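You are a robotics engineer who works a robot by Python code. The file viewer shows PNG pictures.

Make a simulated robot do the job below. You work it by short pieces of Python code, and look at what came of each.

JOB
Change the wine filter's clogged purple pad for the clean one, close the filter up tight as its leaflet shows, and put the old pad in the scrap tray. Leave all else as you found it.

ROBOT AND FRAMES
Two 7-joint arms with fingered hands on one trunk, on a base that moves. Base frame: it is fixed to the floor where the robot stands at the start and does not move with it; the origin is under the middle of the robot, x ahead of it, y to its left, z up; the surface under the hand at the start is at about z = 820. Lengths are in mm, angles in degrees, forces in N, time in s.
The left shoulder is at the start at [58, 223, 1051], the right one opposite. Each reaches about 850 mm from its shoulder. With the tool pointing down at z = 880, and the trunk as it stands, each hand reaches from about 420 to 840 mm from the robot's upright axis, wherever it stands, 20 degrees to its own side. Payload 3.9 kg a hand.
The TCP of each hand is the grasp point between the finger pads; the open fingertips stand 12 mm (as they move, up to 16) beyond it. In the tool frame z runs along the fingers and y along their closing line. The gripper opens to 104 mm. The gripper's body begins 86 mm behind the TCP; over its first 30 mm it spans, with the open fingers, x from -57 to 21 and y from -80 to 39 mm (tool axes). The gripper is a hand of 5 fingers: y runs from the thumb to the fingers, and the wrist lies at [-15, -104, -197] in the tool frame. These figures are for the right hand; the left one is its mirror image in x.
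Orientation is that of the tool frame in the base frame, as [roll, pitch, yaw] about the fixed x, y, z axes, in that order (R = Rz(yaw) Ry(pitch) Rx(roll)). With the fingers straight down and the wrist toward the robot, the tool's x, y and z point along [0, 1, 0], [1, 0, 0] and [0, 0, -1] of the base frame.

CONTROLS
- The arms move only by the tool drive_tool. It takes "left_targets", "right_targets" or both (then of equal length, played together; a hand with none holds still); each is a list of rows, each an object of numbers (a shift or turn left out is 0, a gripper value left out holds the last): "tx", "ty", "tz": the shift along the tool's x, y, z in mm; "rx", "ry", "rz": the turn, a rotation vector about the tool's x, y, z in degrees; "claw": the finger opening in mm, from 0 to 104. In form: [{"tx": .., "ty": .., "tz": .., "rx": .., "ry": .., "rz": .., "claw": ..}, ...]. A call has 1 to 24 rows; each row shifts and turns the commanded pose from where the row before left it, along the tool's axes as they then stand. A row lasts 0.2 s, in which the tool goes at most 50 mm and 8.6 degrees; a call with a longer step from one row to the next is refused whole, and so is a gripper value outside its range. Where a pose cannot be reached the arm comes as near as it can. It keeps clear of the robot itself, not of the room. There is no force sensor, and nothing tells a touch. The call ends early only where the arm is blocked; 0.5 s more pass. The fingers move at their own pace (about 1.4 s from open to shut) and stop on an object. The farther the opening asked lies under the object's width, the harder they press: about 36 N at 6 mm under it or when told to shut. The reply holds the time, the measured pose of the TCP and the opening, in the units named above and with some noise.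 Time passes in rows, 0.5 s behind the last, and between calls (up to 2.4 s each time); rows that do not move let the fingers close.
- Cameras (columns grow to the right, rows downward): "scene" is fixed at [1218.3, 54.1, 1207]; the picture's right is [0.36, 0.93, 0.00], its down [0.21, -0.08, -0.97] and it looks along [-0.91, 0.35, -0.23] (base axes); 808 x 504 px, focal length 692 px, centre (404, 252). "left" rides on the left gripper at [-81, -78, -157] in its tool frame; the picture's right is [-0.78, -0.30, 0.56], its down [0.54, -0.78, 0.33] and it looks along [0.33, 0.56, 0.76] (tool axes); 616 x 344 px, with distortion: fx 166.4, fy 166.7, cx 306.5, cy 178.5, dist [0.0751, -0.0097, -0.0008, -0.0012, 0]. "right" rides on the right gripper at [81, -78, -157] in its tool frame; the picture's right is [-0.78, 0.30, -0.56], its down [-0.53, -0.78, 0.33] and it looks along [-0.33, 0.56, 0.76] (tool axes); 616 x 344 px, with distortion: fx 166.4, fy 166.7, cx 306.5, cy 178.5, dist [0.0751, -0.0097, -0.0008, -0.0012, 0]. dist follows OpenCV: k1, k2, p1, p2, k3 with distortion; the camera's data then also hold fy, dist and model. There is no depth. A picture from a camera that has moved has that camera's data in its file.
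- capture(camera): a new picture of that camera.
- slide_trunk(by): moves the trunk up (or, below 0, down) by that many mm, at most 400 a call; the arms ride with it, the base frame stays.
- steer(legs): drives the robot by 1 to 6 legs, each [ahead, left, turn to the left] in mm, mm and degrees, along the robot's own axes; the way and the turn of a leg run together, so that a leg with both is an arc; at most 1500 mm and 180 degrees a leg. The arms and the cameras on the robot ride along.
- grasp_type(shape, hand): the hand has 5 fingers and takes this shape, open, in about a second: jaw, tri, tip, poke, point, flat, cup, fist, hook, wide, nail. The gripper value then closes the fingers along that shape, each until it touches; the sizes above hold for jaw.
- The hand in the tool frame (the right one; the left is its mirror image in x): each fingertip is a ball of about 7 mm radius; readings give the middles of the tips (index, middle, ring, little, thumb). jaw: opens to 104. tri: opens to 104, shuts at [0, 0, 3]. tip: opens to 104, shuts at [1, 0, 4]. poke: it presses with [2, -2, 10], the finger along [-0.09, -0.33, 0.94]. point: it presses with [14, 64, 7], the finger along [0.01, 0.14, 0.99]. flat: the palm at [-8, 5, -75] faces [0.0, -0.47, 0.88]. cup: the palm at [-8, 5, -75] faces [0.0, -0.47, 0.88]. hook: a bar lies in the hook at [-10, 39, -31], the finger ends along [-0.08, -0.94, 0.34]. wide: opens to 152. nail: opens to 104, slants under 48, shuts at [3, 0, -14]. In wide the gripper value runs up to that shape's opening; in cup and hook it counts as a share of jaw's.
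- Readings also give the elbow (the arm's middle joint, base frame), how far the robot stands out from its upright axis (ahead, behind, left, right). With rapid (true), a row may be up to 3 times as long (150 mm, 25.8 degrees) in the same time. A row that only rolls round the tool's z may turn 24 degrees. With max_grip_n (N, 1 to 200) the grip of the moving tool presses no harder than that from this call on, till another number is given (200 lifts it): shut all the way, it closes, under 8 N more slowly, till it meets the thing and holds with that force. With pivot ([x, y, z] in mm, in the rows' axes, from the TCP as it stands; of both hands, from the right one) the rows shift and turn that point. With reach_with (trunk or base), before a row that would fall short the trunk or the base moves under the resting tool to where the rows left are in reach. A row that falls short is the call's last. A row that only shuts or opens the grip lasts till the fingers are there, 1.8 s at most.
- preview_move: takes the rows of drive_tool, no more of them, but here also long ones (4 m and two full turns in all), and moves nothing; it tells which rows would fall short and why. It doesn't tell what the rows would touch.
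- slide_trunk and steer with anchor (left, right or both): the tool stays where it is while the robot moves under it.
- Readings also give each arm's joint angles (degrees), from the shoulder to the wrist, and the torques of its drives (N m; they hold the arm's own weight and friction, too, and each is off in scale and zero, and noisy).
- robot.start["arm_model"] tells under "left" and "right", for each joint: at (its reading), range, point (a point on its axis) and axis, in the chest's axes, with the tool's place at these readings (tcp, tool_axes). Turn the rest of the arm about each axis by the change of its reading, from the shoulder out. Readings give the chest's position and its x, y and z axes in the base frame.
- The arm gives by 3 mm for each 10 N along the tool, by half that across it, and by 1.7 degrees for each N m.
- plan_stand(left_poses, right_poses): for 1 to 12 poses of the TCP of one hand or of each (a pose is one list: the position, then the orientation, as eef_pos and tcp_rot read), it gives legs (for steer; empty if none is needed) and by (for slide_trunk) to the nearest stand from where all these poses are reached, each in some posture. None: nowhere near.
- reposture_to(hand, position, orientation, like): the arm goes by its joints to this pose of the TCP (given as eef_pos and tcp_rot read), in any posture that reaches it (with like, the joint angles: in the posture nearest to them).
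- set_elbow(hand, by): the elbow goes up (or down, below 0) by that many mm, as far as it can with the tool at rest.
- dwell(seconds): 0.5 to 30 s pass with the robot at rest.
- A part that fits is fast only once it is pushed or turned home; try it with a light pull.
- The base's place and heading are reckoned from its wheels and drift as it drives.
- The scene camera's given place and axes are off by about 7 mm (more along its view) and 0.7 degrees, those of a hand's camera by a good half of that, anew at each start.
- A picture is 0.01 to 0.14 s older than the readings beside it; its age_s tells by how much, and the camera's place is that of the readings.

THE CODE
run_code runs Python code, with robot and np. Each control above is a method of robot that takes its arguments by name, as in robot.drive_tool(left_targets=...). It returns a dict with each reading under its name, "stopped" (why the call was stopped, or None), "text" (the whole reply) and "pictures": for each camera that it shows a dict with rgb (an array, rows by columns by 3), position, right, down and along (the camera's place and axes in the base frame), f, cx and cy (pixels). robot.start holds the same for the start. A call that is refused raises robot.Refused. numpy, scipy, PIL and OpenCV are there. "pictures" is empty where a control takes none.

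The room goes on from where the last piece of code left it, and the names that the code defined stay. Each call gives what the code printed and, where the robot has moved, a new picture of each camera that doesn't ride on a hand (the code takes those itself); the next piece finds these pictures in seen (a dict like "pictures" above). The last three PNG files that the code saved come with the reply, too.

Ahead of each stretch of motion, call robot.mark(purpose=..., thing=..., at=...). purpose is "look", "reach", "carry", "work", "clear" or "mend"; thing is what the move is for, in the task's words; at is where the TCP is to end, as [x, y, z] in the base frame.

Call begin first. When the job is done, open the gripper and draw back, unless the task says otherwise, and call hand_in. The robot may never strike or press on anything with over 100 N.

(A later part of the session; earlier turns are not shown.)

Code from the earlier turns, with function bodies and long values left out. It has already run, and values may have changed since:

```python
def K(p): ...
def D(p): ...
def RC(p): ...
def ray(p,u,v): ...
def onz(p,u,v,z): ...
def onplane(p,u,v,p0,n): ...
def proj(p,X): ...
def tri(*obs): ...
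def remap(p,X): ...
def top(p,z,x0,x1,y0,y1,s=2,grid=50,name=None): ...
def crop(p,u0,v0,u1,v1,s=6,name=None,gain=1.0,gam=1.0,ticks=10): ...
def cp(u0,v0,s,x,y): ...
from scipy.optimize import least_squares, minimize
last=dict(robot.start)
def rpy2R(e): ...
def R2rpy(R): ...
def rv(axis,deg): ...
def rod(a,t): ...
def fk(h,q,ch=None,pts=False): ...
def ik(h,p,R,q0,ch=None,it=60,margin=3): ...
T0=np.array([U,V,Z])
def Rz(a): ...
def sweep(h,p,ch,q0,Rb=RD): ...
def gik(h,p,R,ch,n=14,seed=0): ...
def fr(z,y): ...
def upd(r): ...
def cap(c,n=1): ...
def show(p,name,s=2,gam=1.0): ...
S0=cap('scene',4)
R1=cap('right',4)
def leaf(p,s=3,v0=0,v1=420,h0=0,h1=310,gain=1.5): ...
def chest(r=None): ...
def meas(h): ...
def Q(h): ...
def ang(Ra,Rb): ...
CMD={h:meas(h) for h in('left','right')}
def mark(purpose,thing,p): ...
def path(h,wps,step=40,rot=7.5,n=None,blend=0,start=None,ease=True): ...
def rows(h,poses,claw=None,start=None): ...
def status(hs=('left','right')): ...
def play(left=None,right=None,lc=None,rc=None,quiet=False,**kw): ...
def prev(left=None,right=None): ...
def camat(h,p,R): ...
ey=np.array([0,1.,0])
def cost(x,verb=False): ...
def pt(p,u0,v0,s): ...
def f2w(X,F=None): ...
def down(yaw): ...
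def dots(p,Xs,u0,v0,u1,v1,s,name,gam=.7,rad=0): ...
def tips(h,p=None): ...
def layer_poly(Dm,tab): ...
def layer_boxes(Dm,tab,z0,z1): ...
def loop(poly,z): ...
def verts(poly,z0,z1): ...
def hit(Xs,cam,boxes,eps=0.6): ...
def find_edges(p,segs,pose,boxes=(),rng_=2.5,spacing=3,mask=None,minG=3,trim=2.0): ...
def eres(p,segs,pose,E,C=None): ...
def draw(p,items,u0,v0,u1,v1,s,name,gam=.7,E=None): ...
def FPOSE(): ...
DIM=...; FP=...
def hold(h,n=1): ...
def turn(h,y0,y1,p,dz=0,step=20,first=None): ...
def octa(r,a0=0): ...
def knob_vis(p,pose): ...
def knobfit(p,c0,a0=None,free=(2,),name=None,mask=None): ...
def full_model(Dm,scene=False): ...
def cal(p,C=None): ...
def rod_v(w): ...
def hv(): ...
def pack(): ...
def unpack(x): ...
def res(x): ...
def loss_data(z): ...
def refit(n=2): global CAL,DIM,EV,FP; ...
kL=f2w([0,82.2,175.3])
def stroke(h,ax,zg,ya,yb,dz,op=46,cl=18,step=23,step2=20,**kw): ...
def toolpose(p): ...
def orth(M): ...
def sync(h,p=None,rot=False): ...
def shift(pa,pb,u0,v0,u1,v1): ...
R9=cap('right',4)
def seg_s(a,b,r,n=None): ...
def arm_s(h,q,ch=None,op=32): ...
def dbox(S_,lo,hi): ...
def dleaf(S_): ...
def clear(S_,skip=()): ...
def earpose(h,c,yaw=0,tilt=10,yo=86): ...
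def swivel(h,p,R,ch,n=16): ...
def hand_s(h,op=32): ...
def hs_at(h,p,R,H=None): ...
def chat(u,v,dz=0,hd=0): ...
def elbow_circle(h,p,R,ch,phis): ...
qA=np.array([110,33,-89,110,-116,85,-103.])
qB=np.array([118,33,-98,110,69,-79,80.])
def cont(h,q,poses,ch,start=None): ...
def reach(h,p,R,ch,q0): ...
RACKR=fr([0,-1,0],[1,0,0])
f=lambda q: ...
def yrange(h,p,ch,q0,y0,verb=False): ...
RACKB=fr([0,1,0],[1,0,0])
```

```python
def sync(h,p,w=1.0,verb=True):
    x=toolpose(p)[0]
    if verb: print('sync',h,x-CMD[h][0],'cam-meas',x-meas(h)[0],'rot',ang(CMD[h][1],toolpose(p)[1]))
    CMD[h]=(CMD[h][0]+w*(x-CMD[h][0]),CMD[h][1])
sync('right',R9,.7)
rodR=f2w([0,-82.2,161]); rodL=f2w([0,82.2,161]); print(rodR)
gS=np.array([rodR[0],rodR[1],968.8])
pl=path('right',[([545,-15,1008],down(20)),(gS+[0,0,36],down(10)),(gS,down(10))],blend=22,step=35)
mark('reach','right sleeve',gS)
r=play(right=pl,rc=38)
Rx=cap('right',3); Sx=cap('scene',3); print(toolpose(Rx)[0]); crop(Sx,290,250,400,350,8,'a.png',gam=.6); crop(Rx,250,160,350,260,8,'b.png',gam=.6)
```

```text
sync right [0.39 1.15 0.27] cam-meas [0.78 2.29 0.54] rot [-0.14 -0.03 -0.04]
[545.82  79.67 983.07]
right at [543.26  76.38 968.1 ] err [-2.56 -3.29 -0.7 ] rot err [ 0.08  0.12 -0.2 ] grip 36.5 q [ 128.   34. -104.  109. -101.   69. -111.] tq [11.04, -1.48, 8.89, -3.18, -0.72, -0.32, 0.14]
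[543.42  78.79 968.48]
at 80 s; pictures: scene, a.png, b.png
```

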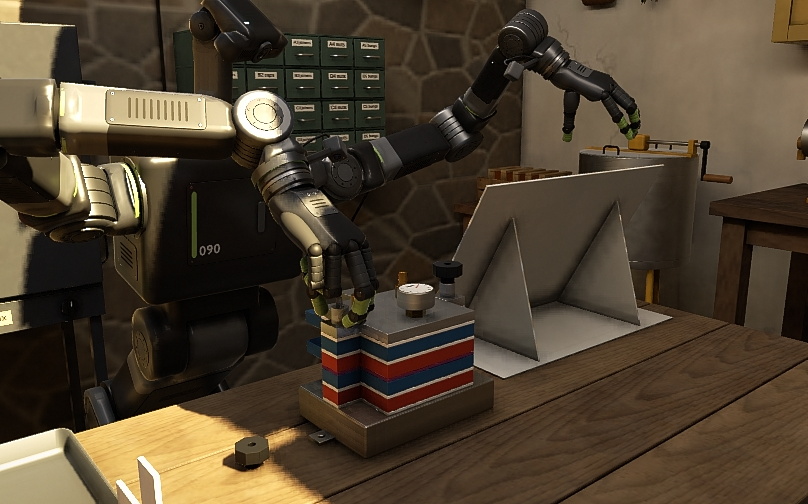

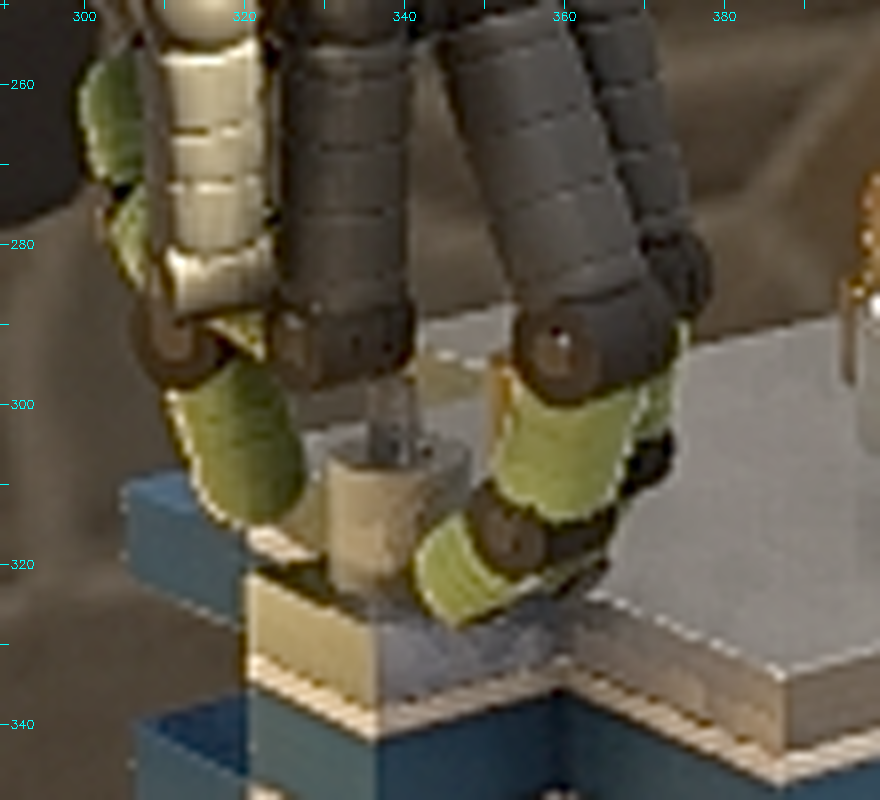

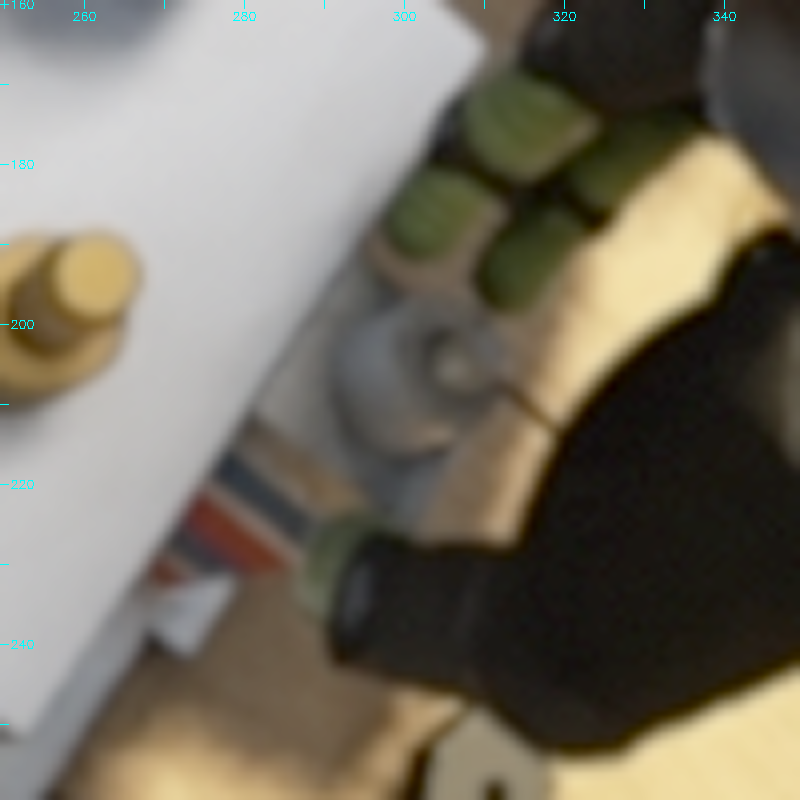

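```python
sync('right',Rx)
r=play(right=[(gS,down(10))]*2,rc=[None,8],max_grip_n=16); print(r['right_fingertips'])
Rx=cap('right',2); print(toolpose(Rx)[0])
PSR=np.array([545,-108,833.3])
mark('carry','right sleeve',PSR)
r=play(right=[(gS+[0,0,z],down(10)) for z in(4,12,24,40)]); print(r['right_fingertips'])
Rx=cap('right',3); Sx=cap('scene',4); sync('right',Rx); crop(Sx,290,230,400,350,8,'a.png',gam=.6); crop(Rx,250,160,350,260,8,'b.png',gam=.6)
```

```text
sync right [-2.41 -0.88 -0.32] cam-meas [0.16 2.4  0.38] rot [-0.    0.08 -0.07]
right at [545.62  79.08 968.2 ] err [-0.2  -0.59 -0.6 ] rot err [ 0.08  0.12 -0.1 ] grip 14.1 q [ 128.   33. -104.  108. -101.   69. -111.] tq [11.68, -0.24, 8.89, -3.62, -1.02, -0.25, 0.07]
[[8.4, 11.4, 3.6], [-9.3, 11.7, 2.3], [-24.8, -6.2, -60.1], [-36.3, -7.8, -65.1], [0.9, -14.2, 1.9]]
[546.    79.58 968.86]
right at [ 546.42   78.92 1008.3 ] err [ 0.59 -0.75 -0.5 ] rot err [ 0.1   0.02 -0.1 ] grip 12.2 q [ 131.   33. -101.  105.  -96.   72. -115.] tq [10.94, -0.4, 8.9, -3.51, -0.73, -0.27, 0.07]
[[9.5, 11.3, 3.5], [-9.3, 11.7, 2.3], [-25.1, -3.2, -66.0], [-36.9, -5.6, -70.0], [0.9, -14.2, 1.9]]
sync right [ 1.6   0.13 -0.57] cam-meas [ 1.01  0.88 -0.07] rot [ 0.14  0.01 -0.01]
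at 83 s; pictures: scene, a.png, b.png
```

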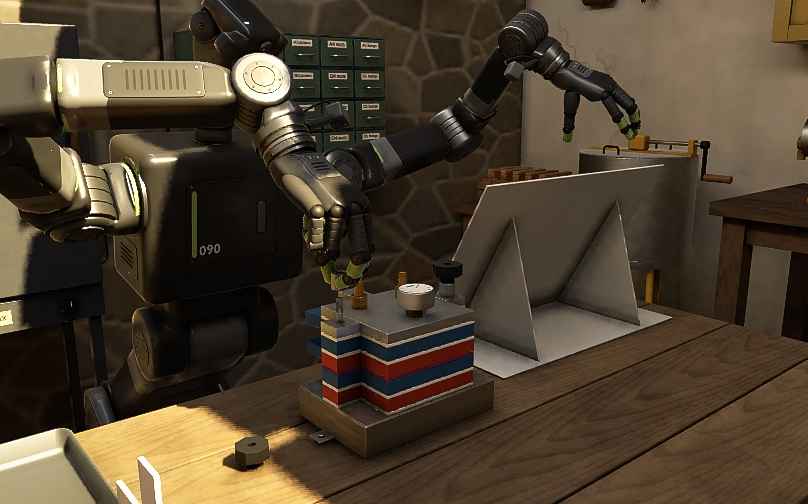

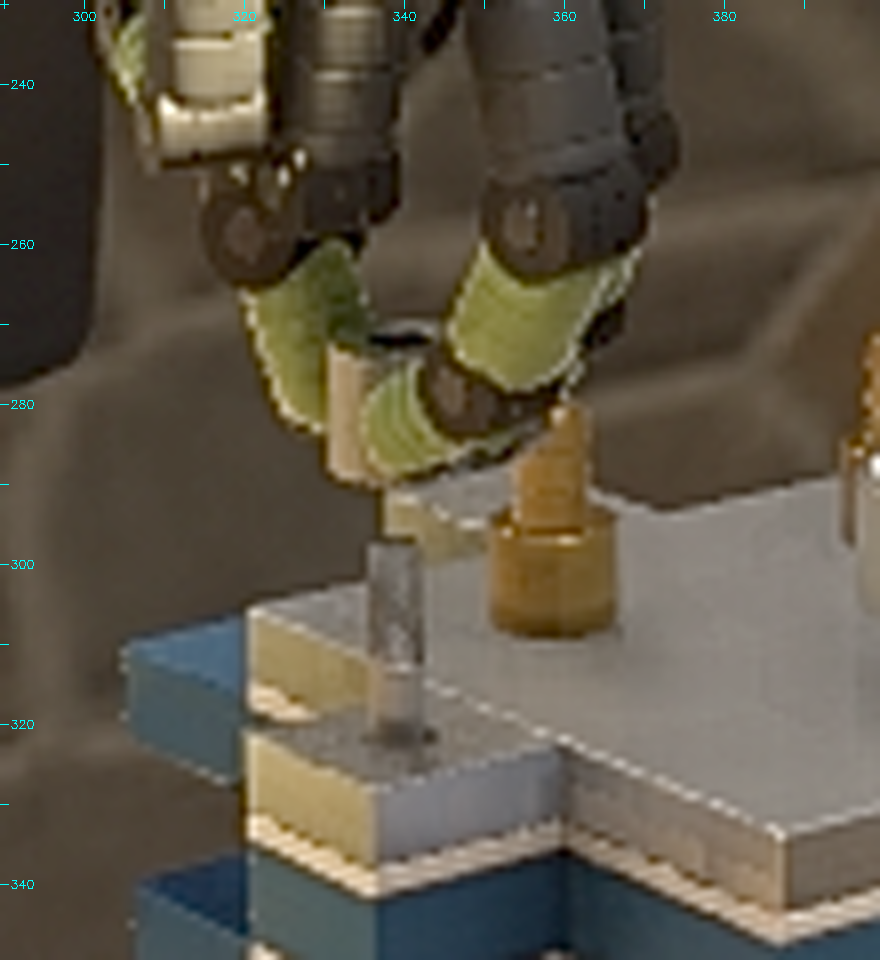

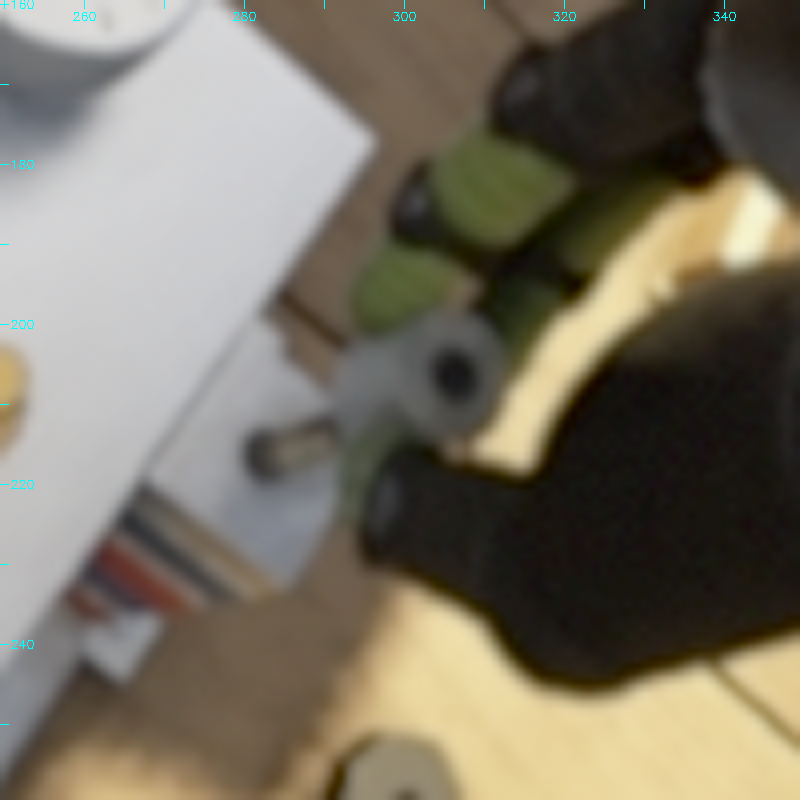

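```python
pl=path('right',[([545,-90,1000],down(10)),(PSR+[0,0,14],down(10))],blend=70)+[(PSR+[0,0,z],down(10)) for z in(6,0)]
r=play(right=pl); Rx=cap('right',2); tz=toolpose(Rx)[0]; print(tz)
if tz[2]>833.8:
    CMD['right']=(tz,CMD['right'][1]); play(right=[(np.r_[tz[:2],833.2],down(10))])
mark('clear','right sleeve',PSR+[0,0,80])
p=CMD['right'][0]
r=play(right=[CMD['right']]+[(p+[0,0,z],down(10)) for z in(8,35,75)],rc=[36])
R10=cap('right',4); S10=cap('scene',4); sync('right',R10); show(R10,'a.png'); crop(S10,130,400,330,504,6,'b.png')
```

```text
right at [ 543.66 -107.44  832.1 ] err [-1.34  0.56 -1.2 ] rot err [ 0.08  0.12 -0.1 ] grip 12.1 q [ 118.   64. -114.  116. -115.   53. -128.] tq [9.18, -2.41, 9.0, -1.01, -0.56, -0.44, 0.03]
[ 544.43 -108.02  832.65]
right at [ 544.04 -108.83  907.9 ] err [-0.96 -0.83 -0.4 ] rot err [ 0.1   0.02 -0.1 ] grip 35.5 q [ 126.   64. -109.  115. -104.   61. -134.] tq [8.79, -4.81, 8.72, -1.99, -0.59, -0.47, 0.06]
sync right [-1.22  1.31  0.15] cam-meas [-0.26  2.14  0.55] rot [ 0.05  0.12 -0.16]
at 88 s; pictures: scene, a.png, b.png
```

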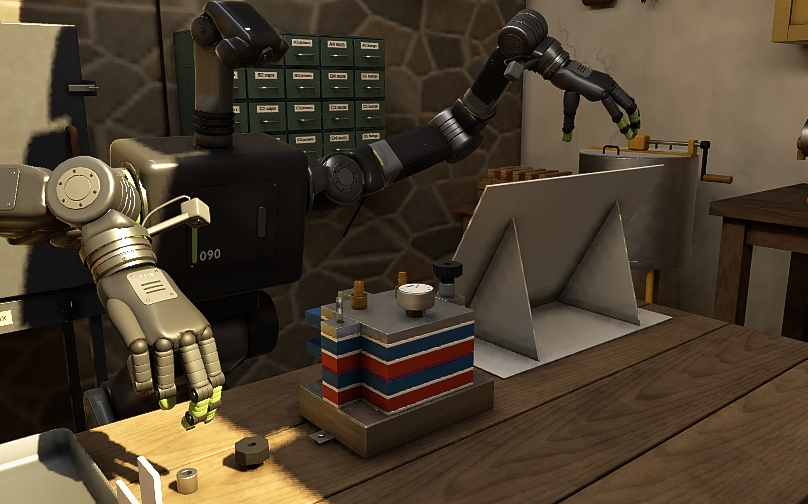

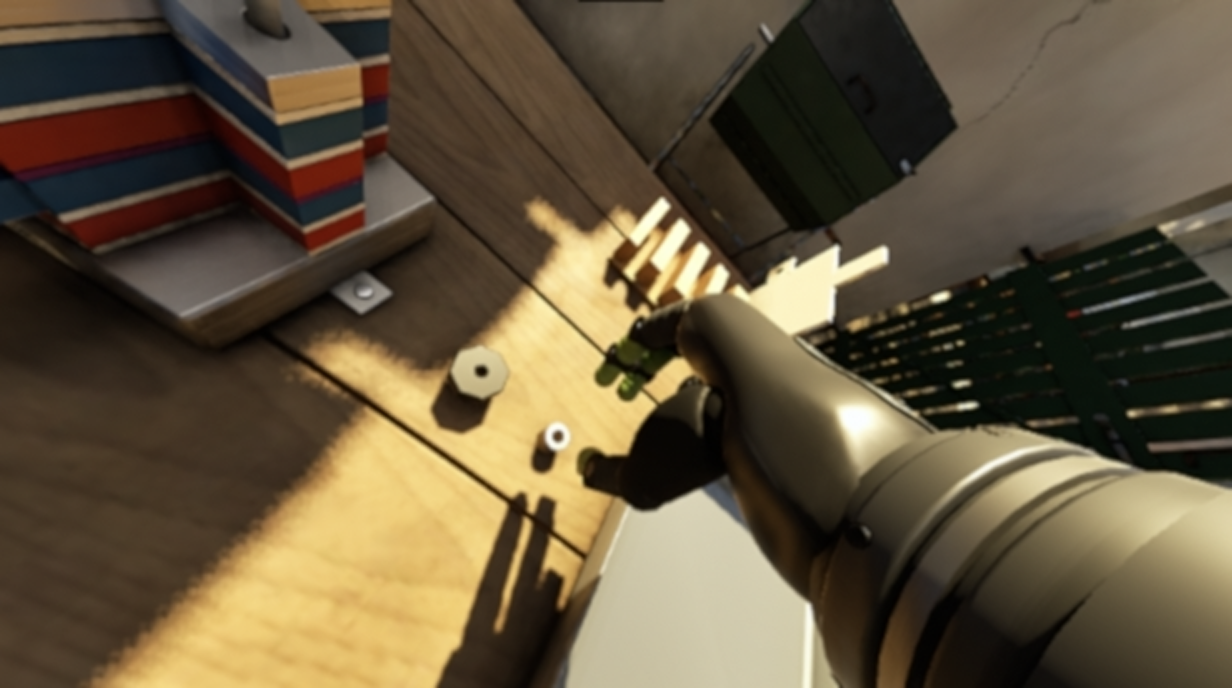

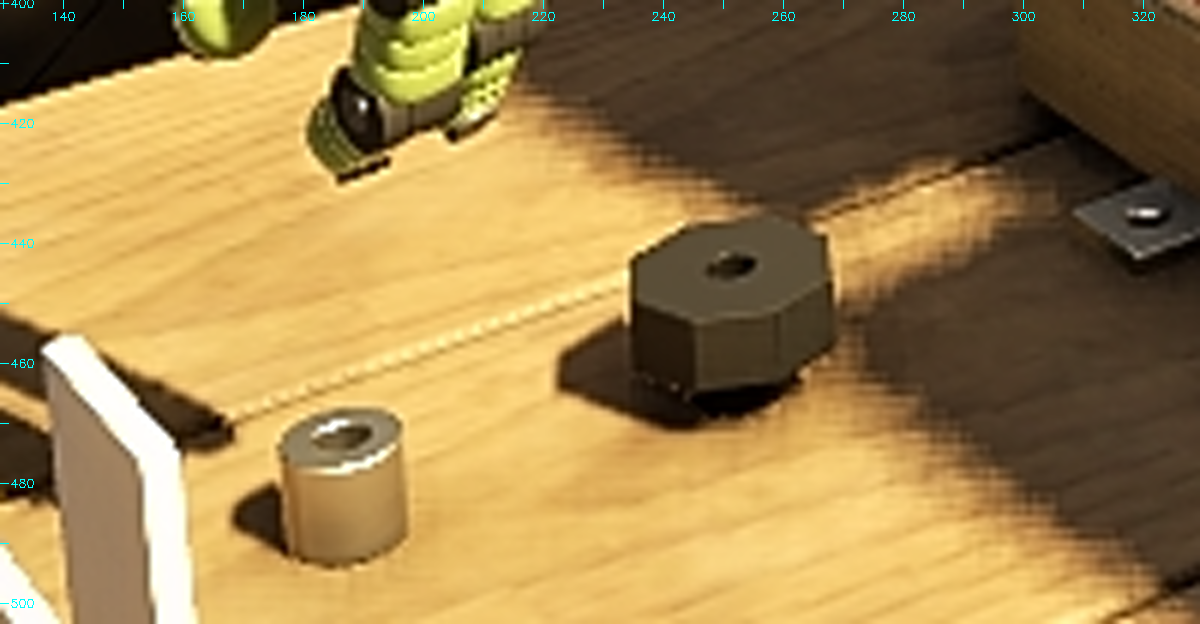

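```python
print(last['chest position'],last['trunk travel left (down, up)'])
crop(R10,360,100,460,180,10,'a.png',gam=2.5); crop(S10,100,440,180,504,12,'b.png',gam=1.5)
mark('reach','left knob',[546,244,994])
r=upd(robot.slide_trunk(by=100)); print(r['text']); print(chest(),meas('left')[0],meas('right')[0])
```

```text
[-7.5, 156.6, 1048.0] [-168.0, 224.0]
t: 90.3
left_eef_pos: [159.2, 828.5, 1229.0]
left_tcp_rot: [173.8, -24.7, 125.6]
left_grip_width: 103.9
left_shape: jaw
left_fingertips: [[-6.1, 58.1, 3.3], [11.6, 58.8, 4.9], [27.9, 59.3, -0.8], [42.9, 57.1, -18.7], [-0.3, -57.9, 2.3]]
left_joint angles: [16.2, 110.4, 15.5, 96.3, 77.7, -82.9, 13.7]
left_joint torques: [6.07, 18.24, 7.21, -2.35, -0.44, 0.53, 0.03]
left_elbow: [-173.5, 655.4, 1268.7]
right_eef_pos: [550.6, 68.2, 1007.7]
right_tcp_rot: [-179.8, -0.1, 118.2]
right_grip_width: 35.5
right_shape: tri
right_fingertips: [[9.5, 24.9, 4.7], [-8.9, 25.1, 4.5], [-25.4, -6.6, -56.4], [-35.6, -7.4, -61.5], [-0.1, -25.7, 3.0]]
right_joint angles: [91.2, 59.9, -77.1, 107.0, -110.1, 71.3, -141.3]
right_joint torques: [10.66, -0.07, 9.59, 0.03, -0.55, -0.4, 0.12]
right_elbow: [323.7, -259.8, 1147.2]
trunk travel left (down, up): [-268.0, 124.0]
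robot x, y, heading: [-27.0, 148.9, 18.0]
stands out: [588.0, 386.0, 640.0, 568.0]
chest position: [-40.9, 145.5, 1151.8]
chest axes: [[0.9489, 0.3102, -0.0584], [-0.3108, 0.9505, -0.0009], [0.0552, 0.019, 0.9983]]
(array([   6.85,  150.98, 1151.8 ]), array([[ 1.  ,  0.  ,  0.06],
       [-0.  ,  1.  ,  0.  ],
       [-0.06, -0.  ,  1.  ]])) [ 411.29  736.61 1229.  ] [ 544.17 -108.13 1007.7 ]
at 90 s; pictures: scene, a.png, b.png
```

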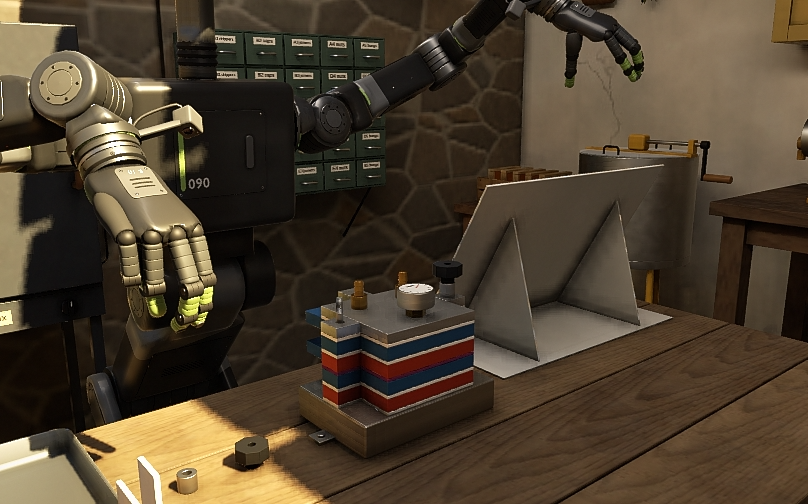

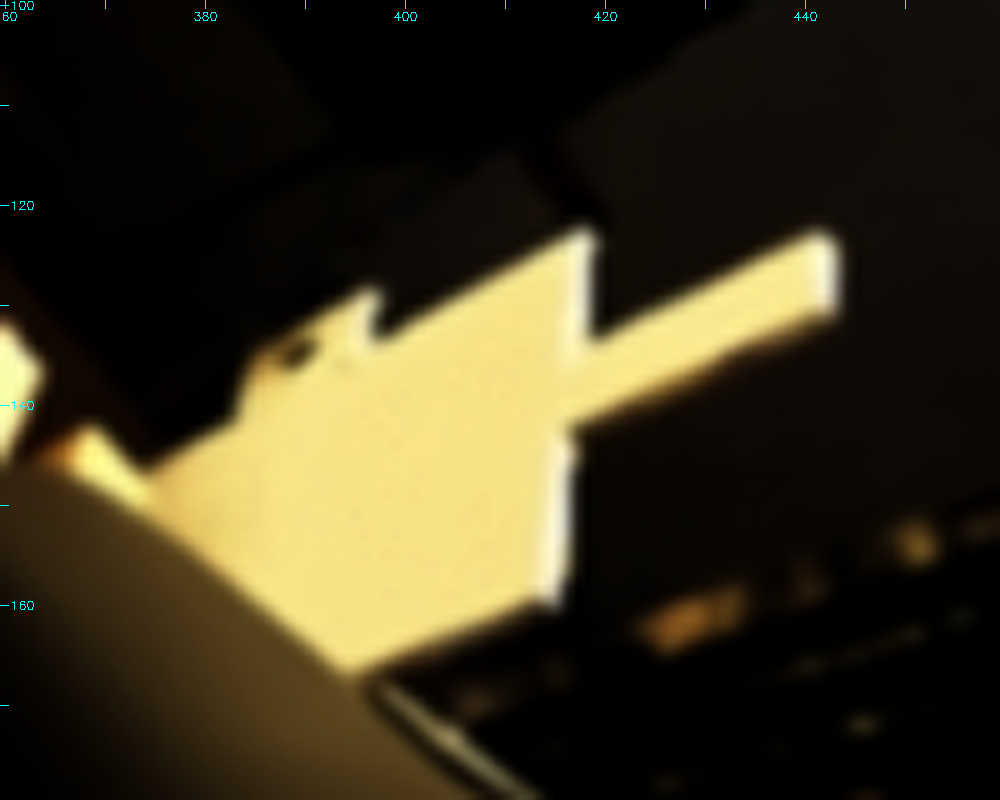

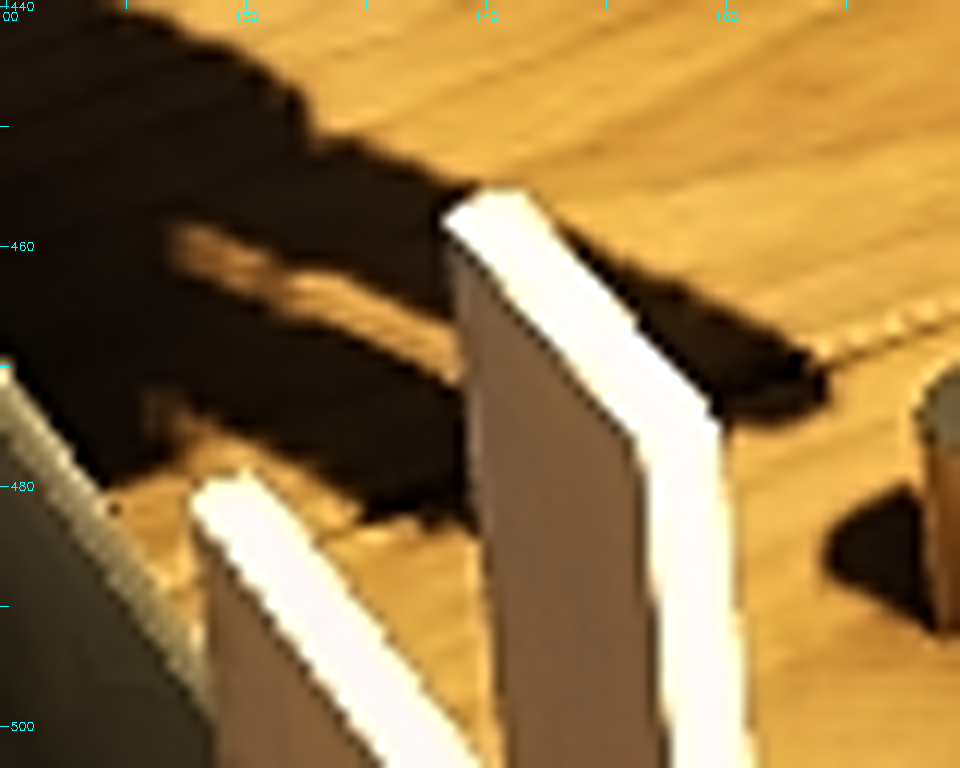

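```python
def chat(u,v,hd=0):
    Rr=Rz(hd+1e-9); return (np.array([u,v,0])+Rr@[-14,0,1152],Rr@rv(ey,3.35))
for st in [(105,30,20),(115,50,20),(105,0,15),(110,40,15),(100,20,25),(125,20,20)]:
    ch=chat(*st); print(st); hd=st[2]
    print('  RR',[y[0] for y in yrange('right',[546,80,994],ch,qB,hd+30)],' RL',[y[0] for y in yrange('right',[546,244,994],ch,qB,hd+30)])
    for h in('left','right'):
        q1=reach(h,*earpose(h,(546,162,915),0,8),ch,qB); c=(765,100);yaw=35
        q2=None if q1 is None else cont(h,q1,path(h,[earpose(h,(546,162,985),0,8),earpose(h,(*c,985),yaw,8),earpose(h,(*c,833),yaw,8)],start=fk(h,q1,ch)),ch)
        print('  ',h,f(q1),f(q2),None if q2 is None else (fk(h,q2,ch,True)[2][3].round(),{k:round(v) for k,v in clear(arm_s(h,q2,ch)[0]).items() if v<60}))
    print('   pad',[f(reach('right',np.array([460,162,z]),down(90),ch,qB)) for z in(905,1000)])
    print('   rack',f(reach('right',np.array([797,-233,980.]),RACKB,ch,qB)),f(reach('right',np.array([797,-233,1040.]),RACKB,ch,qB)),'tray',f(reach('right',np.array([415,-310,835.]),down(90),ch,qB)),f(reach('right',np.array([440,-250,835.]),down(45),ch,qB)),'small',f(reach('right',np.array([545,-108,835.]),down(30),ch,qB)))
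```

```text
(105, 30, 20)
  RR [-100.0, 200.0]  RL [-77.5, 185.0]
   left [99, 38, -104, 110, 59, -52, 69] [89, -4, -109, 56, 57, -60, 94] (array([ 372.,  315., 1118.]), {'rodR': 49, 'rodL': 39, 'stack': 29})
   right [102, 36, -108, 127, 50, -84, 120] [85, 36, -99, 58, 95, -37, 8] (array([ 523., -245., 1106.]), {'rack': 32})
   pad [[100, 34, -107, 118, 75, -41, 21], [106, 35, -95, 118, 91, -51, 16]]
   rack [34, 62, -27, 53, 163, -54, -11] [37, 68, -28, 60, 163, -51, -4] tray [103, 124, -118, 120, 113, -67, -83] None small [96, 79, -120, 134, 33, -50, 68]
(115, 50, 20)
  RR [-100.0, 200.0]  RL [-100.0, 200.0]
   left [99, 36, -104, 113, 57, -54, 73] [89, -6, -109, 58, 56, -62, 97] (array([ 383.,  329., 1119.]), {'rodR': 49, 'rodL': 37, 'stack': 29, 'leaf': 52})
   right [102, 40, -109, 131, 49, -85, 120] [86, 40, -101, 63, 95, -36, 9] (array([ 527., -248., 1112.]), {'rack': 32})
   pad [[100, 37, -107, 123, 73, -41, 23], [107, 39, -96, 123, 90, -51, 17]]
   rack [30, 63, -23, 53, 162, -57, -10] [32, 69, -24, 60, 163, -53, -4] tray [104, 127, -117, 118, 113, -70, -87] None small [96, 85, -121, 136, 33, -48, 64]
(105, 0, 15)
  RR [-105.0, 202.5]  RL [-37.5, 157.5]
   left [99, 48, -106, 114, 60, -51, 66] [90, 7, -109, 65, 55, -61, 97] (array([ 382.,  324., 1124.]), {'rodR': 49, 'rodL': 39, 'stack': 29, 'leaf': 56})
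   right [101, 25, -107, 119, 52, -83, 118] [83, 22, -94, 45, 95, -40, 3] (array([ 510., -233., 1092.]), {'rack': 32})
   pad [[98, 22, -105, 110, 80, -41, 17], [104, 24, -94, 110, 92, -51, 13]]
   rack [45, 55, -37, 54, 160, -51, -9] [51, 61, -44, 61, 163, -46, -4] tray [101, 112, -119, 123, 113, -59, -77] None small [94, 65, -118, 130, 34, -52, 73]
(110, 40, 15)
  RR [-105.0, 202.5]  RL [-67.5, 180.0]
   left [99, 43, -105, 116, 56, -55, 74] [90, 2, -109, 64, 55, -64, 100] (array([ 394.,  339., 1123.]), {'rodR': 49, 'rodL': 37, 'stack': 29, 'leaf': 44})
   right [102, 32, -108, 125, 50, -83, 117] [84, 29, -97, 52, 97, -39, 2] (array([ 511., -232., 1099.]), {'rack': 32})
   pad [[99, 29, -106, 116, 78, -40, 17], [105, 31, -94, 116, 92, -51, 13]]
   rack [46, 57, -39, 48, 163, -57, -11] [51, 63, -42, 55, 163, -53, -4] tray [103, 116, -119, 118, 115, -66, -84] None small [95, 74, -119, 132, 36, -48, 66]
(100, 20, 25)
  RR [-95.0, 205.0]  RL [-87.5, 190.0]
   left [98, 32, -103, 104, 63, -50, 63] [87, -12, -109, 46, 60, -57, 87] (array([ 350.,  285., 1111.]), {'rodR': 49, 'rodL': 43, 'stack': 29})
   right [102, 40, -109, 129, 50, -86, 122] [86, 43, -102, 62, 94, -35, 12] (array([ 534., -255., 1114.]), {'rack': 32})
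   pad [[100, 38, -107, 120, 73, -41, 25], [107, 40, -96, 120, 89, -52, 19]]
   rack [19, 65, -12, 58, 163, -53, -10] [18, 71, -9, 65, 163, -49, -4] tray None None small [96, 85, -122, 137, 31, -51, 69]
(125, 20, 20)
  RR [-100.0, 200.0]  RL [-70.0, 185.0]
   left [99, 41, -105, 114, 58, -53, 69] [90, 0, -109, 64, 55, -62, 98] (array([ 386.,  330., 1123.]), {'rodR': 49, 'rodL': 38, 'stack': 29, 'leaf': 52})
   right [102, 33, -108, 129, 51, -87, 124] [86, 38, -102, 64, 90, -36, 16] (array([ 541., -264., 1113.]), {'rack': 32})
   pad [[100, 31, -107, 120, 71, -42, 28], [106, 33, -95, 120, 88, -51, 22]]
   rack [25, 64, -20, 62, 163, -50, -10] [26, 69, -20, 69, 163, -46, -3] tray [102, 127, -118, 124, 111, -66, -82] None small [95, 78, -121, 138, 30, -53, 72]
at 90 s; pictures: none, as the robot has not moved
```

```python
r=upd(robot.steer(legs=[[68,-127,18.3]])); print(r['text']); print(T0@np.r_[last['robot x, y, heading'][:2],0],chest())
R11=cap('right',4); L11=cap('left',4); show(R11,'a.png'); 
for h,p in(('left',L11),('right',R11)): CMD[h]=toolpose(p); print(h,CMD[h][0],R2rpy(CMD[h][1]))
```

```text
t: 92.2
left_eef_pos: [58.1, 770.8, 1230.7]
left_tcp_rot: [173.8, -25.0, 143.8]
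left_grip_width: 103.9
left_shape: jaw
left_fingertips: [[-6.1, 58.1, 3.3], [11.6, 58.8, 4.9], [27.9, 59.3, -0.8], [42.9, 57.1, -18.7], [-0.3, -57.9, 2.3]]
left_joint angles: [16.1, 110.5, 15.6, 96.2, 77.8, -83.0, 13.6]
left_joint torques: [6.26, 18.42, 7.2, -3.05, -0.54, 0.44, 0.08]
left_elbow: [-205.5, 505.3, 1268.6]
right_eef_pos: [667.9, 168.8, 1007.4]
right_tcp_rot: [-179.9, -0.1, 136.5]
right_grip_width: 35.6
right_shape: tri
right_fingertips: [[9.5, 24.9, 4.7], [-8.9, 25.1, 4.5], [-25.4, -6.6, -56.4], [-35.6, -7.4, -61.5], [-0.1, -25.7, 3.0]]
right_joint angles: [91.3, 59.9, -77.1, 107.0, -110.1, 71.3, -141.3]
right_joint torques: [9.96, 0.09, 9.61, -0.37, -0.47, -0.49, 0.01]
right_elbow: [552.0, -207.4, 1146.3]
trunk travel left (down, up): [-266.0, 125.0]
robot x, y, heading: [90.7, 67.3, 36.0]
stands out: [588.0, 386.0, 639.0, 569.0]
chest position: [82.0, 62.1, 1151.1]
chest axes: [[0.8053, 0.59, -0.0586], [-0.591, 0.8067, 0.0], [0.0472, 0.0346, 0.9983]]
[107.24  35.42   0.  ] (array([  97.35,   33.21, 1151.1 ]), array([[ 0.95, -0.31,  0.06],
       [ 0.31,  0.95,  0.02],
       [-0.06,  0.  ,  1.  ]]))
left [ 296.    712.65 1230.8 ] [174.03 -24.88 125.35]
right [ 688.46  -46.79 1008.21] [-179.94   -0.07  118.01]
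at 92 s; pictures: scene, a.png
```

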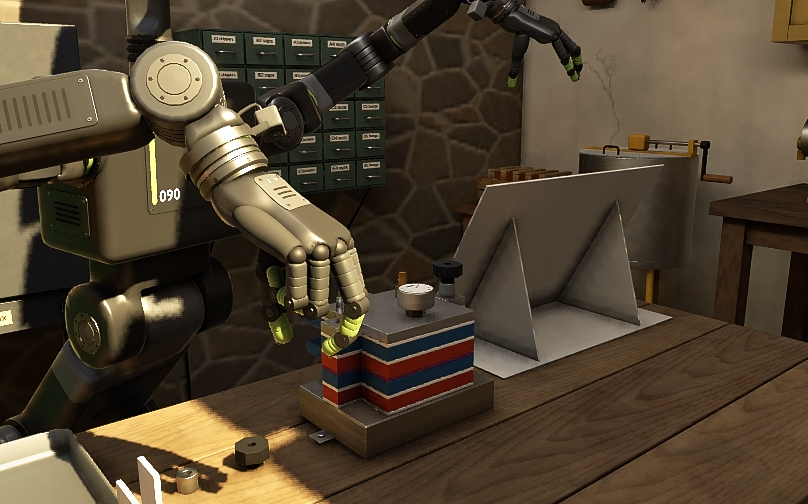

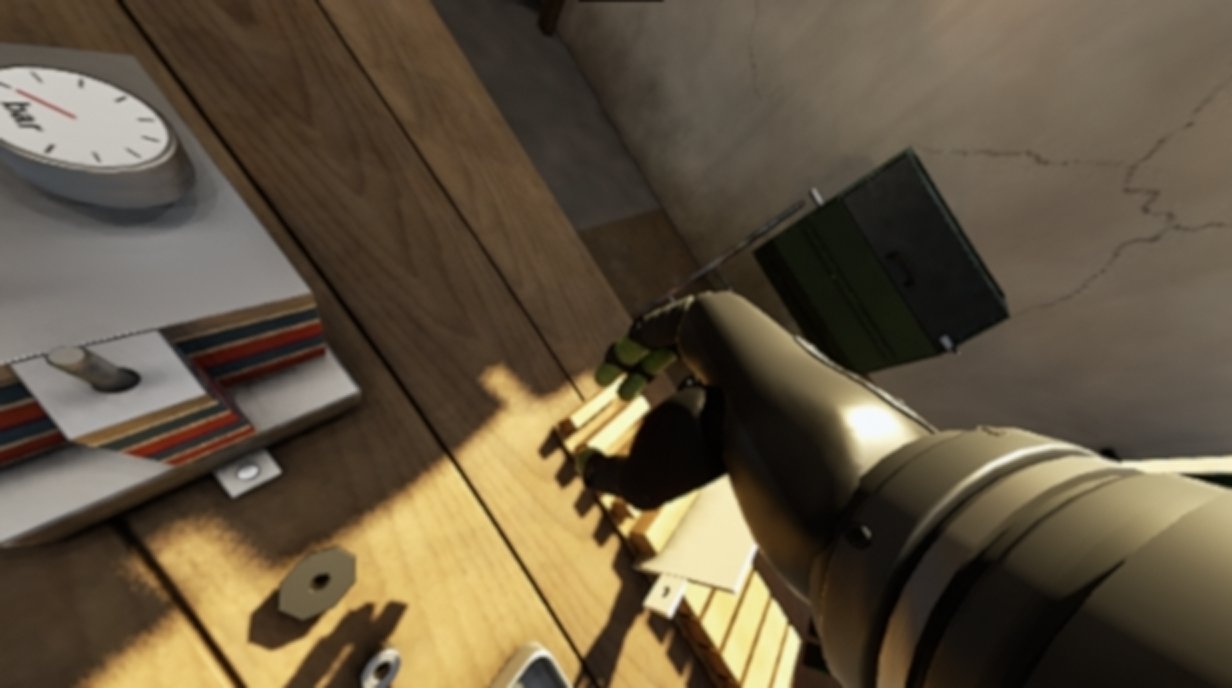

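```python
def fitpose(views,segs,boxes,x0,free,rngs=(5,3,2,1.5),extra=None,verb=True,masks=None,prior=None,**kw):
    """x=[u,v,z,rx,ry,rz(deg)]; R=Rz Ry Rx"""
    x=np.array(x0,float); free=list(free); ps=lambda x:(x[:3],rpy2R(x[3:]))
    for rg in rngs:
        Es=[find_edges(p,segs,ps(x),boxes,rng_=rg,mask=None if masks is None else masks[i],**kw) for i,p in enumerate(views)]
        def f(y):
            xx=x.copy();xx[free]=y; o=[eres(p,segs,ps(xx),E) for p,E in zip(views,Es)]
            if prior is not None: o.append((xx-np.array(x0))[free]/np.array(prior)[free])
            if extra is not None: o.append(extra(ps(xx)))
            return np.concatenate(o)
        s=least_squares(f,x[free],loss='cauchy',f_scale=max(.35,rg/6)); x[free]=s.x
    if verb: print('fit',x,'n',[len(E[0]) for E in Es],'med',[round(float(np.median(np.abs(eres(p,segs,ps(x),E)))),2) if len(E[0]) else None for p,E in zip(views,Es)],'sd',np.sqrt(np.diag(np.linalg.pinv(s.jac.T@s.jac)))*.5)
    return x,Es
sg,bx_=full_model(DIM); bx_=bx_[:8]+bx_[10:]
xF=np.r_[FP[:3],0,0,FP[3]]
x,Es=fitpose([R11],sg,bx_,xF,(0,1,2,5),rngs=(8,5,3,2)); print(x-xF)
draw(R11,[(sg,(x[:3],rpy2R(x[3:])),bx_)],0,10,200,290,4,'a.png',E=Es[0])
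top(cal(R11),x[2]+132.7,525,565,58,100,20,5,'b.png')
ch=chest(); qs=Q('right')
def jpath(h,q1,n=30,q0=None):
    q0=Q(h) if q0 is None else q0; o=[]
    for t in np.linspace(0,1,n):
        q=q0+(q1-q0)*t; S_,k=arm_s(h,q); d=dict(leaf=dleaf(S_),filt=dbox(S_,[440,60,820],[616,263,1000]),pad=dbox(S_,[700,-240,820],[895,-222,1000]),table=dbox(S_,[350,-480,700],[940,900,856]))
        o.append((fk(h,q)[0],d))
    return {k:round(min(d[k] for p,d in o)) for k in o[0][1]},np.array([p for p,d in o])[::n//6].round().tolist()
for y in(-60,-70):
    q1=reach('right',np.array([546,244,1045.]),down(y),ch,qB); print(y,f(q1), None if q1 is None else jpath('right',q1))
for p_,y in(([620,20,1080],30),([600,100,1080],0),([560,200,1080],-30)):
    q1=reach('right',np.array(p_,float),down(y),ch,qB); print(p_,y,f(q1),jpath('right',q1))
```

```text
fit [548.66 159.52 822.1    0.     0.    -0.14] n [219] med [0.19] sd [0.06 0.1  0.15 0.05]
[ 2.72 -2.35  0.02  0.    0.   -0.06]
-60 [116, -17, -108, 56, 100, -114, 142] ({'leaf': 44, 'filt': 32, 'pad': 136, 'table': 141}, [[688.0, -50.0, 1008.0], [629.0, 170.0, 1122.0], [679.0, 259.0, 1256.0], [765.0, 286.0, 1240.0], [756.0, 294.0, 1136.0], [657.0, 279.0, 1057.0]])
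-70 [118, -21, -116, 48, 111, -114, 146] ({'leaf': 43, 'filt': 27, 'pad': 136, 'table': 141}, [[688.0, -50.0, 1008.0], [632.0, 172.0, 1115.0], [695.0, 265.0, 1237.0], [784.0, 288.0, 1209.0], [768.0, 287.0, 1109.0], [663.0, 270.0, 1045.0]])
[620, 20, 1080] 30 [118, 51, -97, 114, 80, -73, 54] ({'leaf': 221, 'filt': 47, 'pad': 136, 'table': 141}, [[688.0, -50.0, 1008.0], [605.0, 90.0, 1100.0], [595.0, 138.0, 1243.0], [668.0, 118.0, 1310.0], [730.0, 82.0, 1256.0], [704.0, 50.0, 1146.0]])
[600, 100, 1080] 0 [120, 28, -98, 107, 77, -91, 95] ({'leaf': 192, 'filt': 44, 'pad': 136, 'table': 141}, [[688.0, -50.0, 1008.0], [603.0, 123.0, 1114.0], [595.0, 185.0, 1263.0], [666.0, 186.0, 1311.0], [710.0, 176.0, 1240.0], [672.0, 147.0, 1135.0]])
[560, 200, 1080] -30 [118, 1, -97, 83, 85, -109, 123] ({'leaf': 104, 'filt': 38, 'pad': 136, 'table': 141}, [[688.0, -50.0, 1008.0], [612.0, 155.0, 1130.0], [627.0, 231.0, 1285.0], [706.0, 252.0, 1307.0], [721.0, 263.0, 1213.0], [648.0, 246.0, 1115.0]])
at 92 s; pictures: a.png, b.png
```

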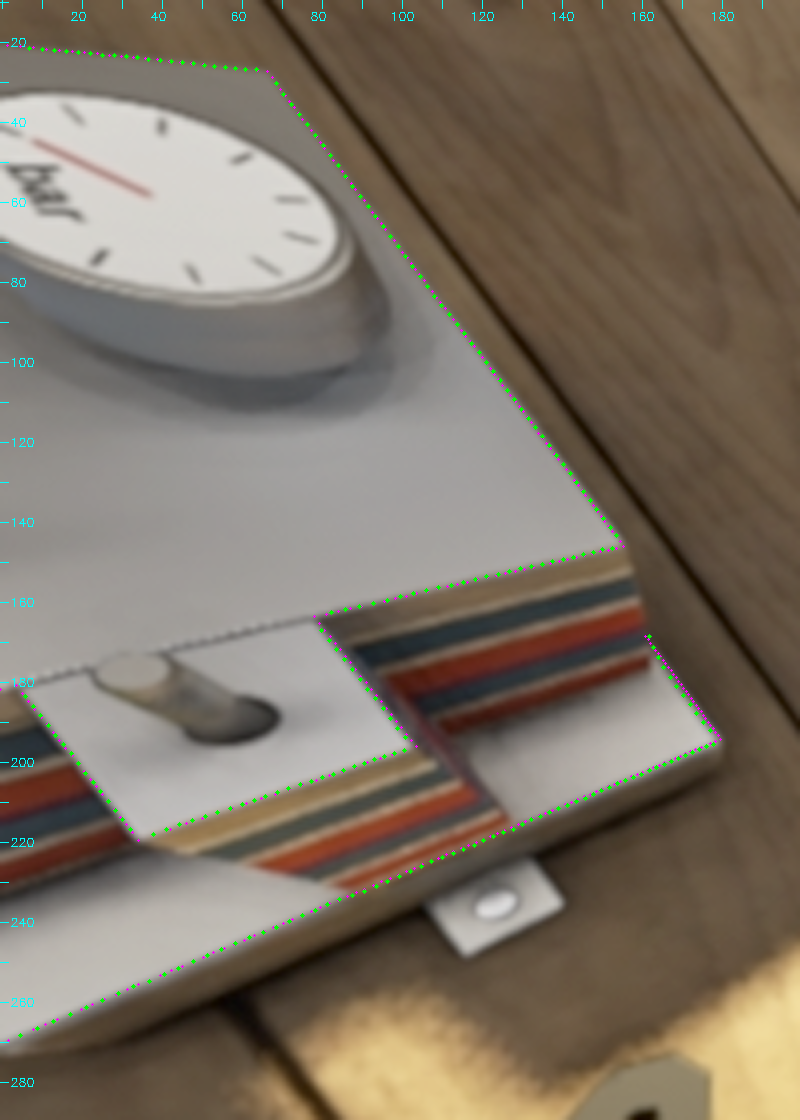

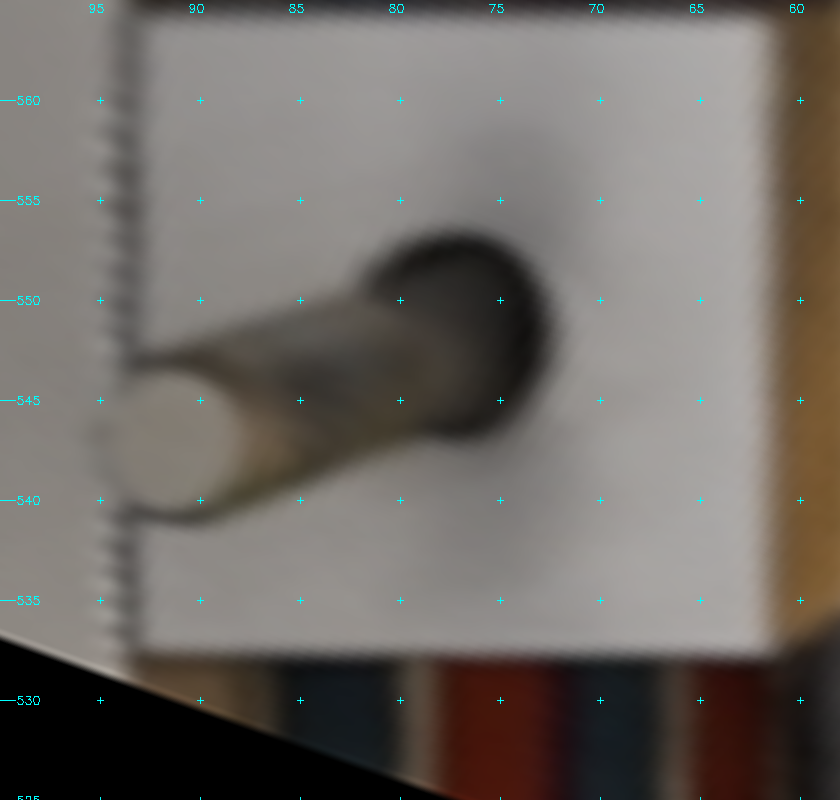

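```python
OFF=np.array([-2.7,2.35,0.])
_cap=cap
def cap(c,n=1):
    p=_cap(c,n)
    if c!='scene': p['position']=p['position']+OFF
    return p
def chest(r=None):
    r=r or last; return T0@np.array(r['chest position'])+OFF,T0@np.array(r['chest axes']).T
def meas(h): return T0@np.array(last[h+'_eef_pos'])+OFF,T0@rpy2R(last[h+'_tcp_rot'])
def mark(purpose,thing,p): robot.mark(purpose=purpose,thing=thing,at=[float(x) for x in T0.T@(np.array(p,float)-OFF)])
for h in CMD: CMD[h]=(CMD[h][0]+OFF,CMD[h][1])
R11['position']=R11['position']+OFF
def repost(h,p,R,like):
    r=upd(robot.reposture_to(hand=h,position=[float(x) for x in T0.T@(np.array(p,float)-OFF)],orientation=[float(x) for x in R2rpy(T0.T@R)],like=[float(x) for x in like]))
    CMD[h]=(np.array(p,float),R); status([h]); return r
mark('reach','left knob',[546,244,994])
play(right=path('right',[([650,0,1065],down(20))]))
tgt=np.array([546,244,1050.]); q1=reach('right',tgt,down(-60),chest(),qB); print(f(q1),jpath('right',q1))
try:
    r=repost('right',tgt,down(-60),q1); print(r['t'],r['right_elbow'],r['chest position'])
    R12=cap('right',4); sync('right',R12); show(R12,'a.png',gam=.8)
except robot.Refused as e: print('refused',e)
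```

```text
right at [ 647.6     0.78 1065.3 ] err [-2.4   0.78  0.3 ] rot err [0.09 0.03 0.2 ] grip 35.6 q [  98.   52.  -75.  111. -111.   86. -124.] tq [10.48, -0.06, 9.43, -1.13, -0.55, -0.41, 0.06]
[117, -17, -108, 55, 100, -114, 141] ({'leaf': 41, 'filt': 38, 'pad': 208, 'table': 182}, [[647.0, -2.0, 1065.0], [553.0, 206.0, 1145.0], [580.0, 310.0, 1275.0], [685.0, 346.0, 1274.0], [717.0, 339.0, 1167.0], [647.0, 296.0, 1070.0]])
right at [ 545.23  244.45 1050.6 ] err [-0.77  0.45  0.6 ] rot err [0.22 0.01 0.3 ] grip 35.6 q [ 117.  -15. -106.   58.   99. -115.  142.] tq [11.74, 4.6, 5.75, -2.85, -0.54, -0.4, 0.12]
99.6 [416.1, 159.8, 1266.8] [80.0, 64.2, 1146.7]
sync right [-0.51  0.59 -0.2 ] cam-meas [ 0.26  0.14 -0.8 ] rot [ 0.16 -0.01  0.24]
at 100 s; pictures: scene, a.png
```

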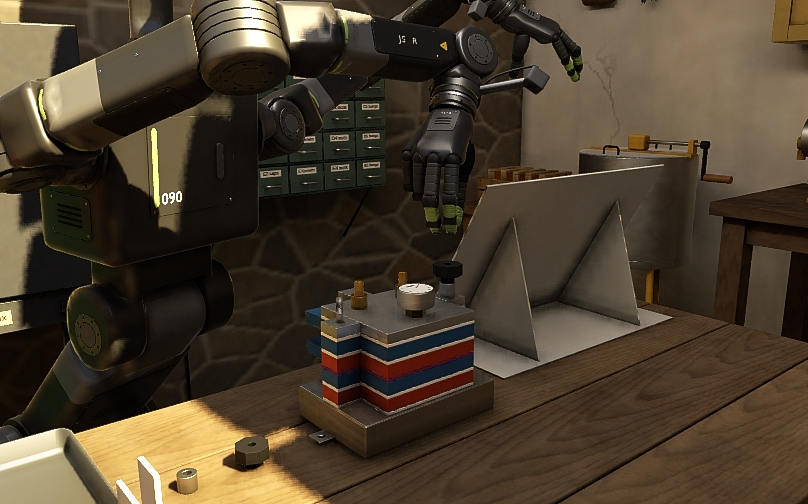

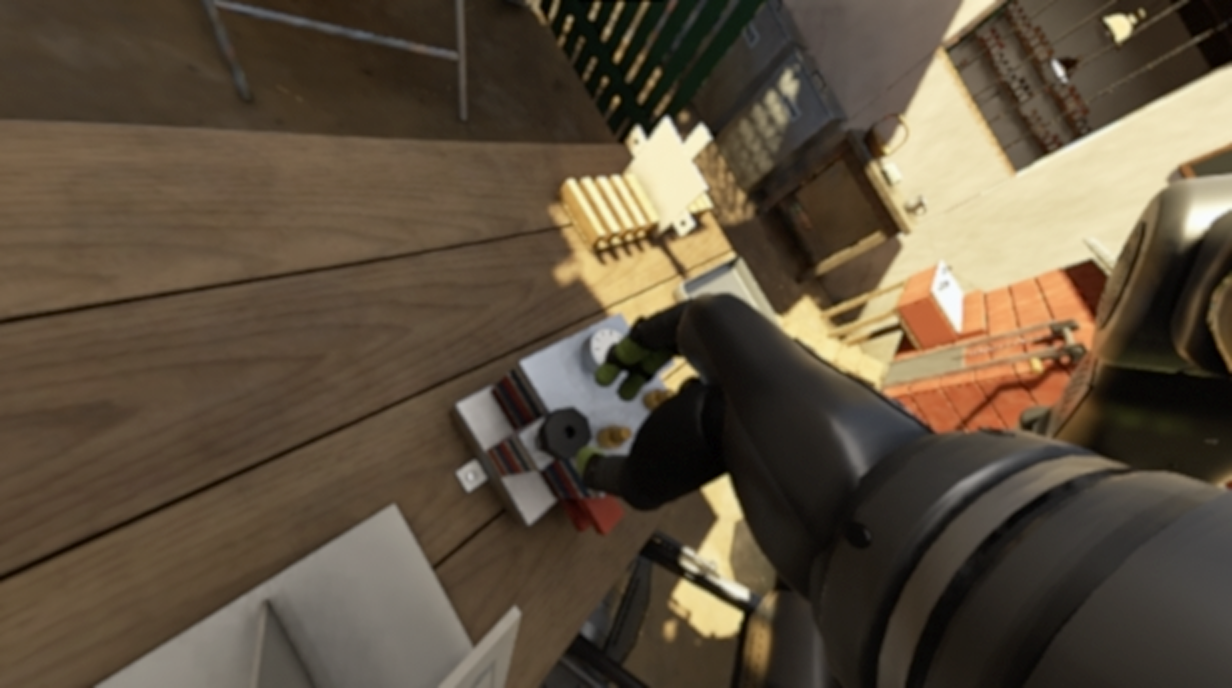

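```python
sg,bx_=full_model(DIM); bx_=bx_[:8]+bx_[10:]
x,Es=fitpose([R12],sg,bx_,xF,(0,1,5),rngs=(3,2)); print(x-xF)
print(knobfit(R12,kL,free=(0,1),mask=np.zeros((344,616),np.uint8)),kL,knobfit(cap('scene',3),kL))
crop(R12,230,280,290,344,10,'a.png')
print('leaflet corner',tri((cal(R12),517/2,607/2),(cal(S0),487,186),(cal(R1),481/2-.25,185/2-.25)))
for y in(-75,-70,-60,-50,-40,-20,120,150,180): print(y,round(dleaf(hs_at('right',np.array([546,244,994.]),down(y),hand_s('right',46)))))
prev(right=[(np.array([546,244,994.]),down(y)) for y in (-60,-71,-60,-30,0,30,60,90,110,130,145,155,165,175,185)])
```

```text
fit [544.11 160.94 822.07   0.     0.    -0.09] n [58] med [0.1] sd [0.28 0.18 0.23]
[-1.83 -0.93  0.    0.    0.   -0.02]
(array([543.92, 243.63, 998.87]), np.float64(0.9), 26) [546.05 244.07 997.37] (array([546.05, 244.07, 997.38]), np.float64(40.8), 36)
leaflet corner (array([ 522.86,  334.76, 1085.97]), [array([-1.7, -1.1]), array([-0.7, -0.6]), array([-0.4,  0.2])])
-75 28
-70 31
-60 38
-50 45
-40 51
-20 64
120 38
150 36
180 37
every row is in reach
right fingertips at the last pose, as now bent (base frame): [[426.0, 383.0, 990.0], [419.0, 400.0, 990.0], [442.0, 427.0, 1050.0], [439.0, 437.0, 1056.0], [470.0, 412.0, 991.0]]
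at 100 s; pictures: scene, a.png
```

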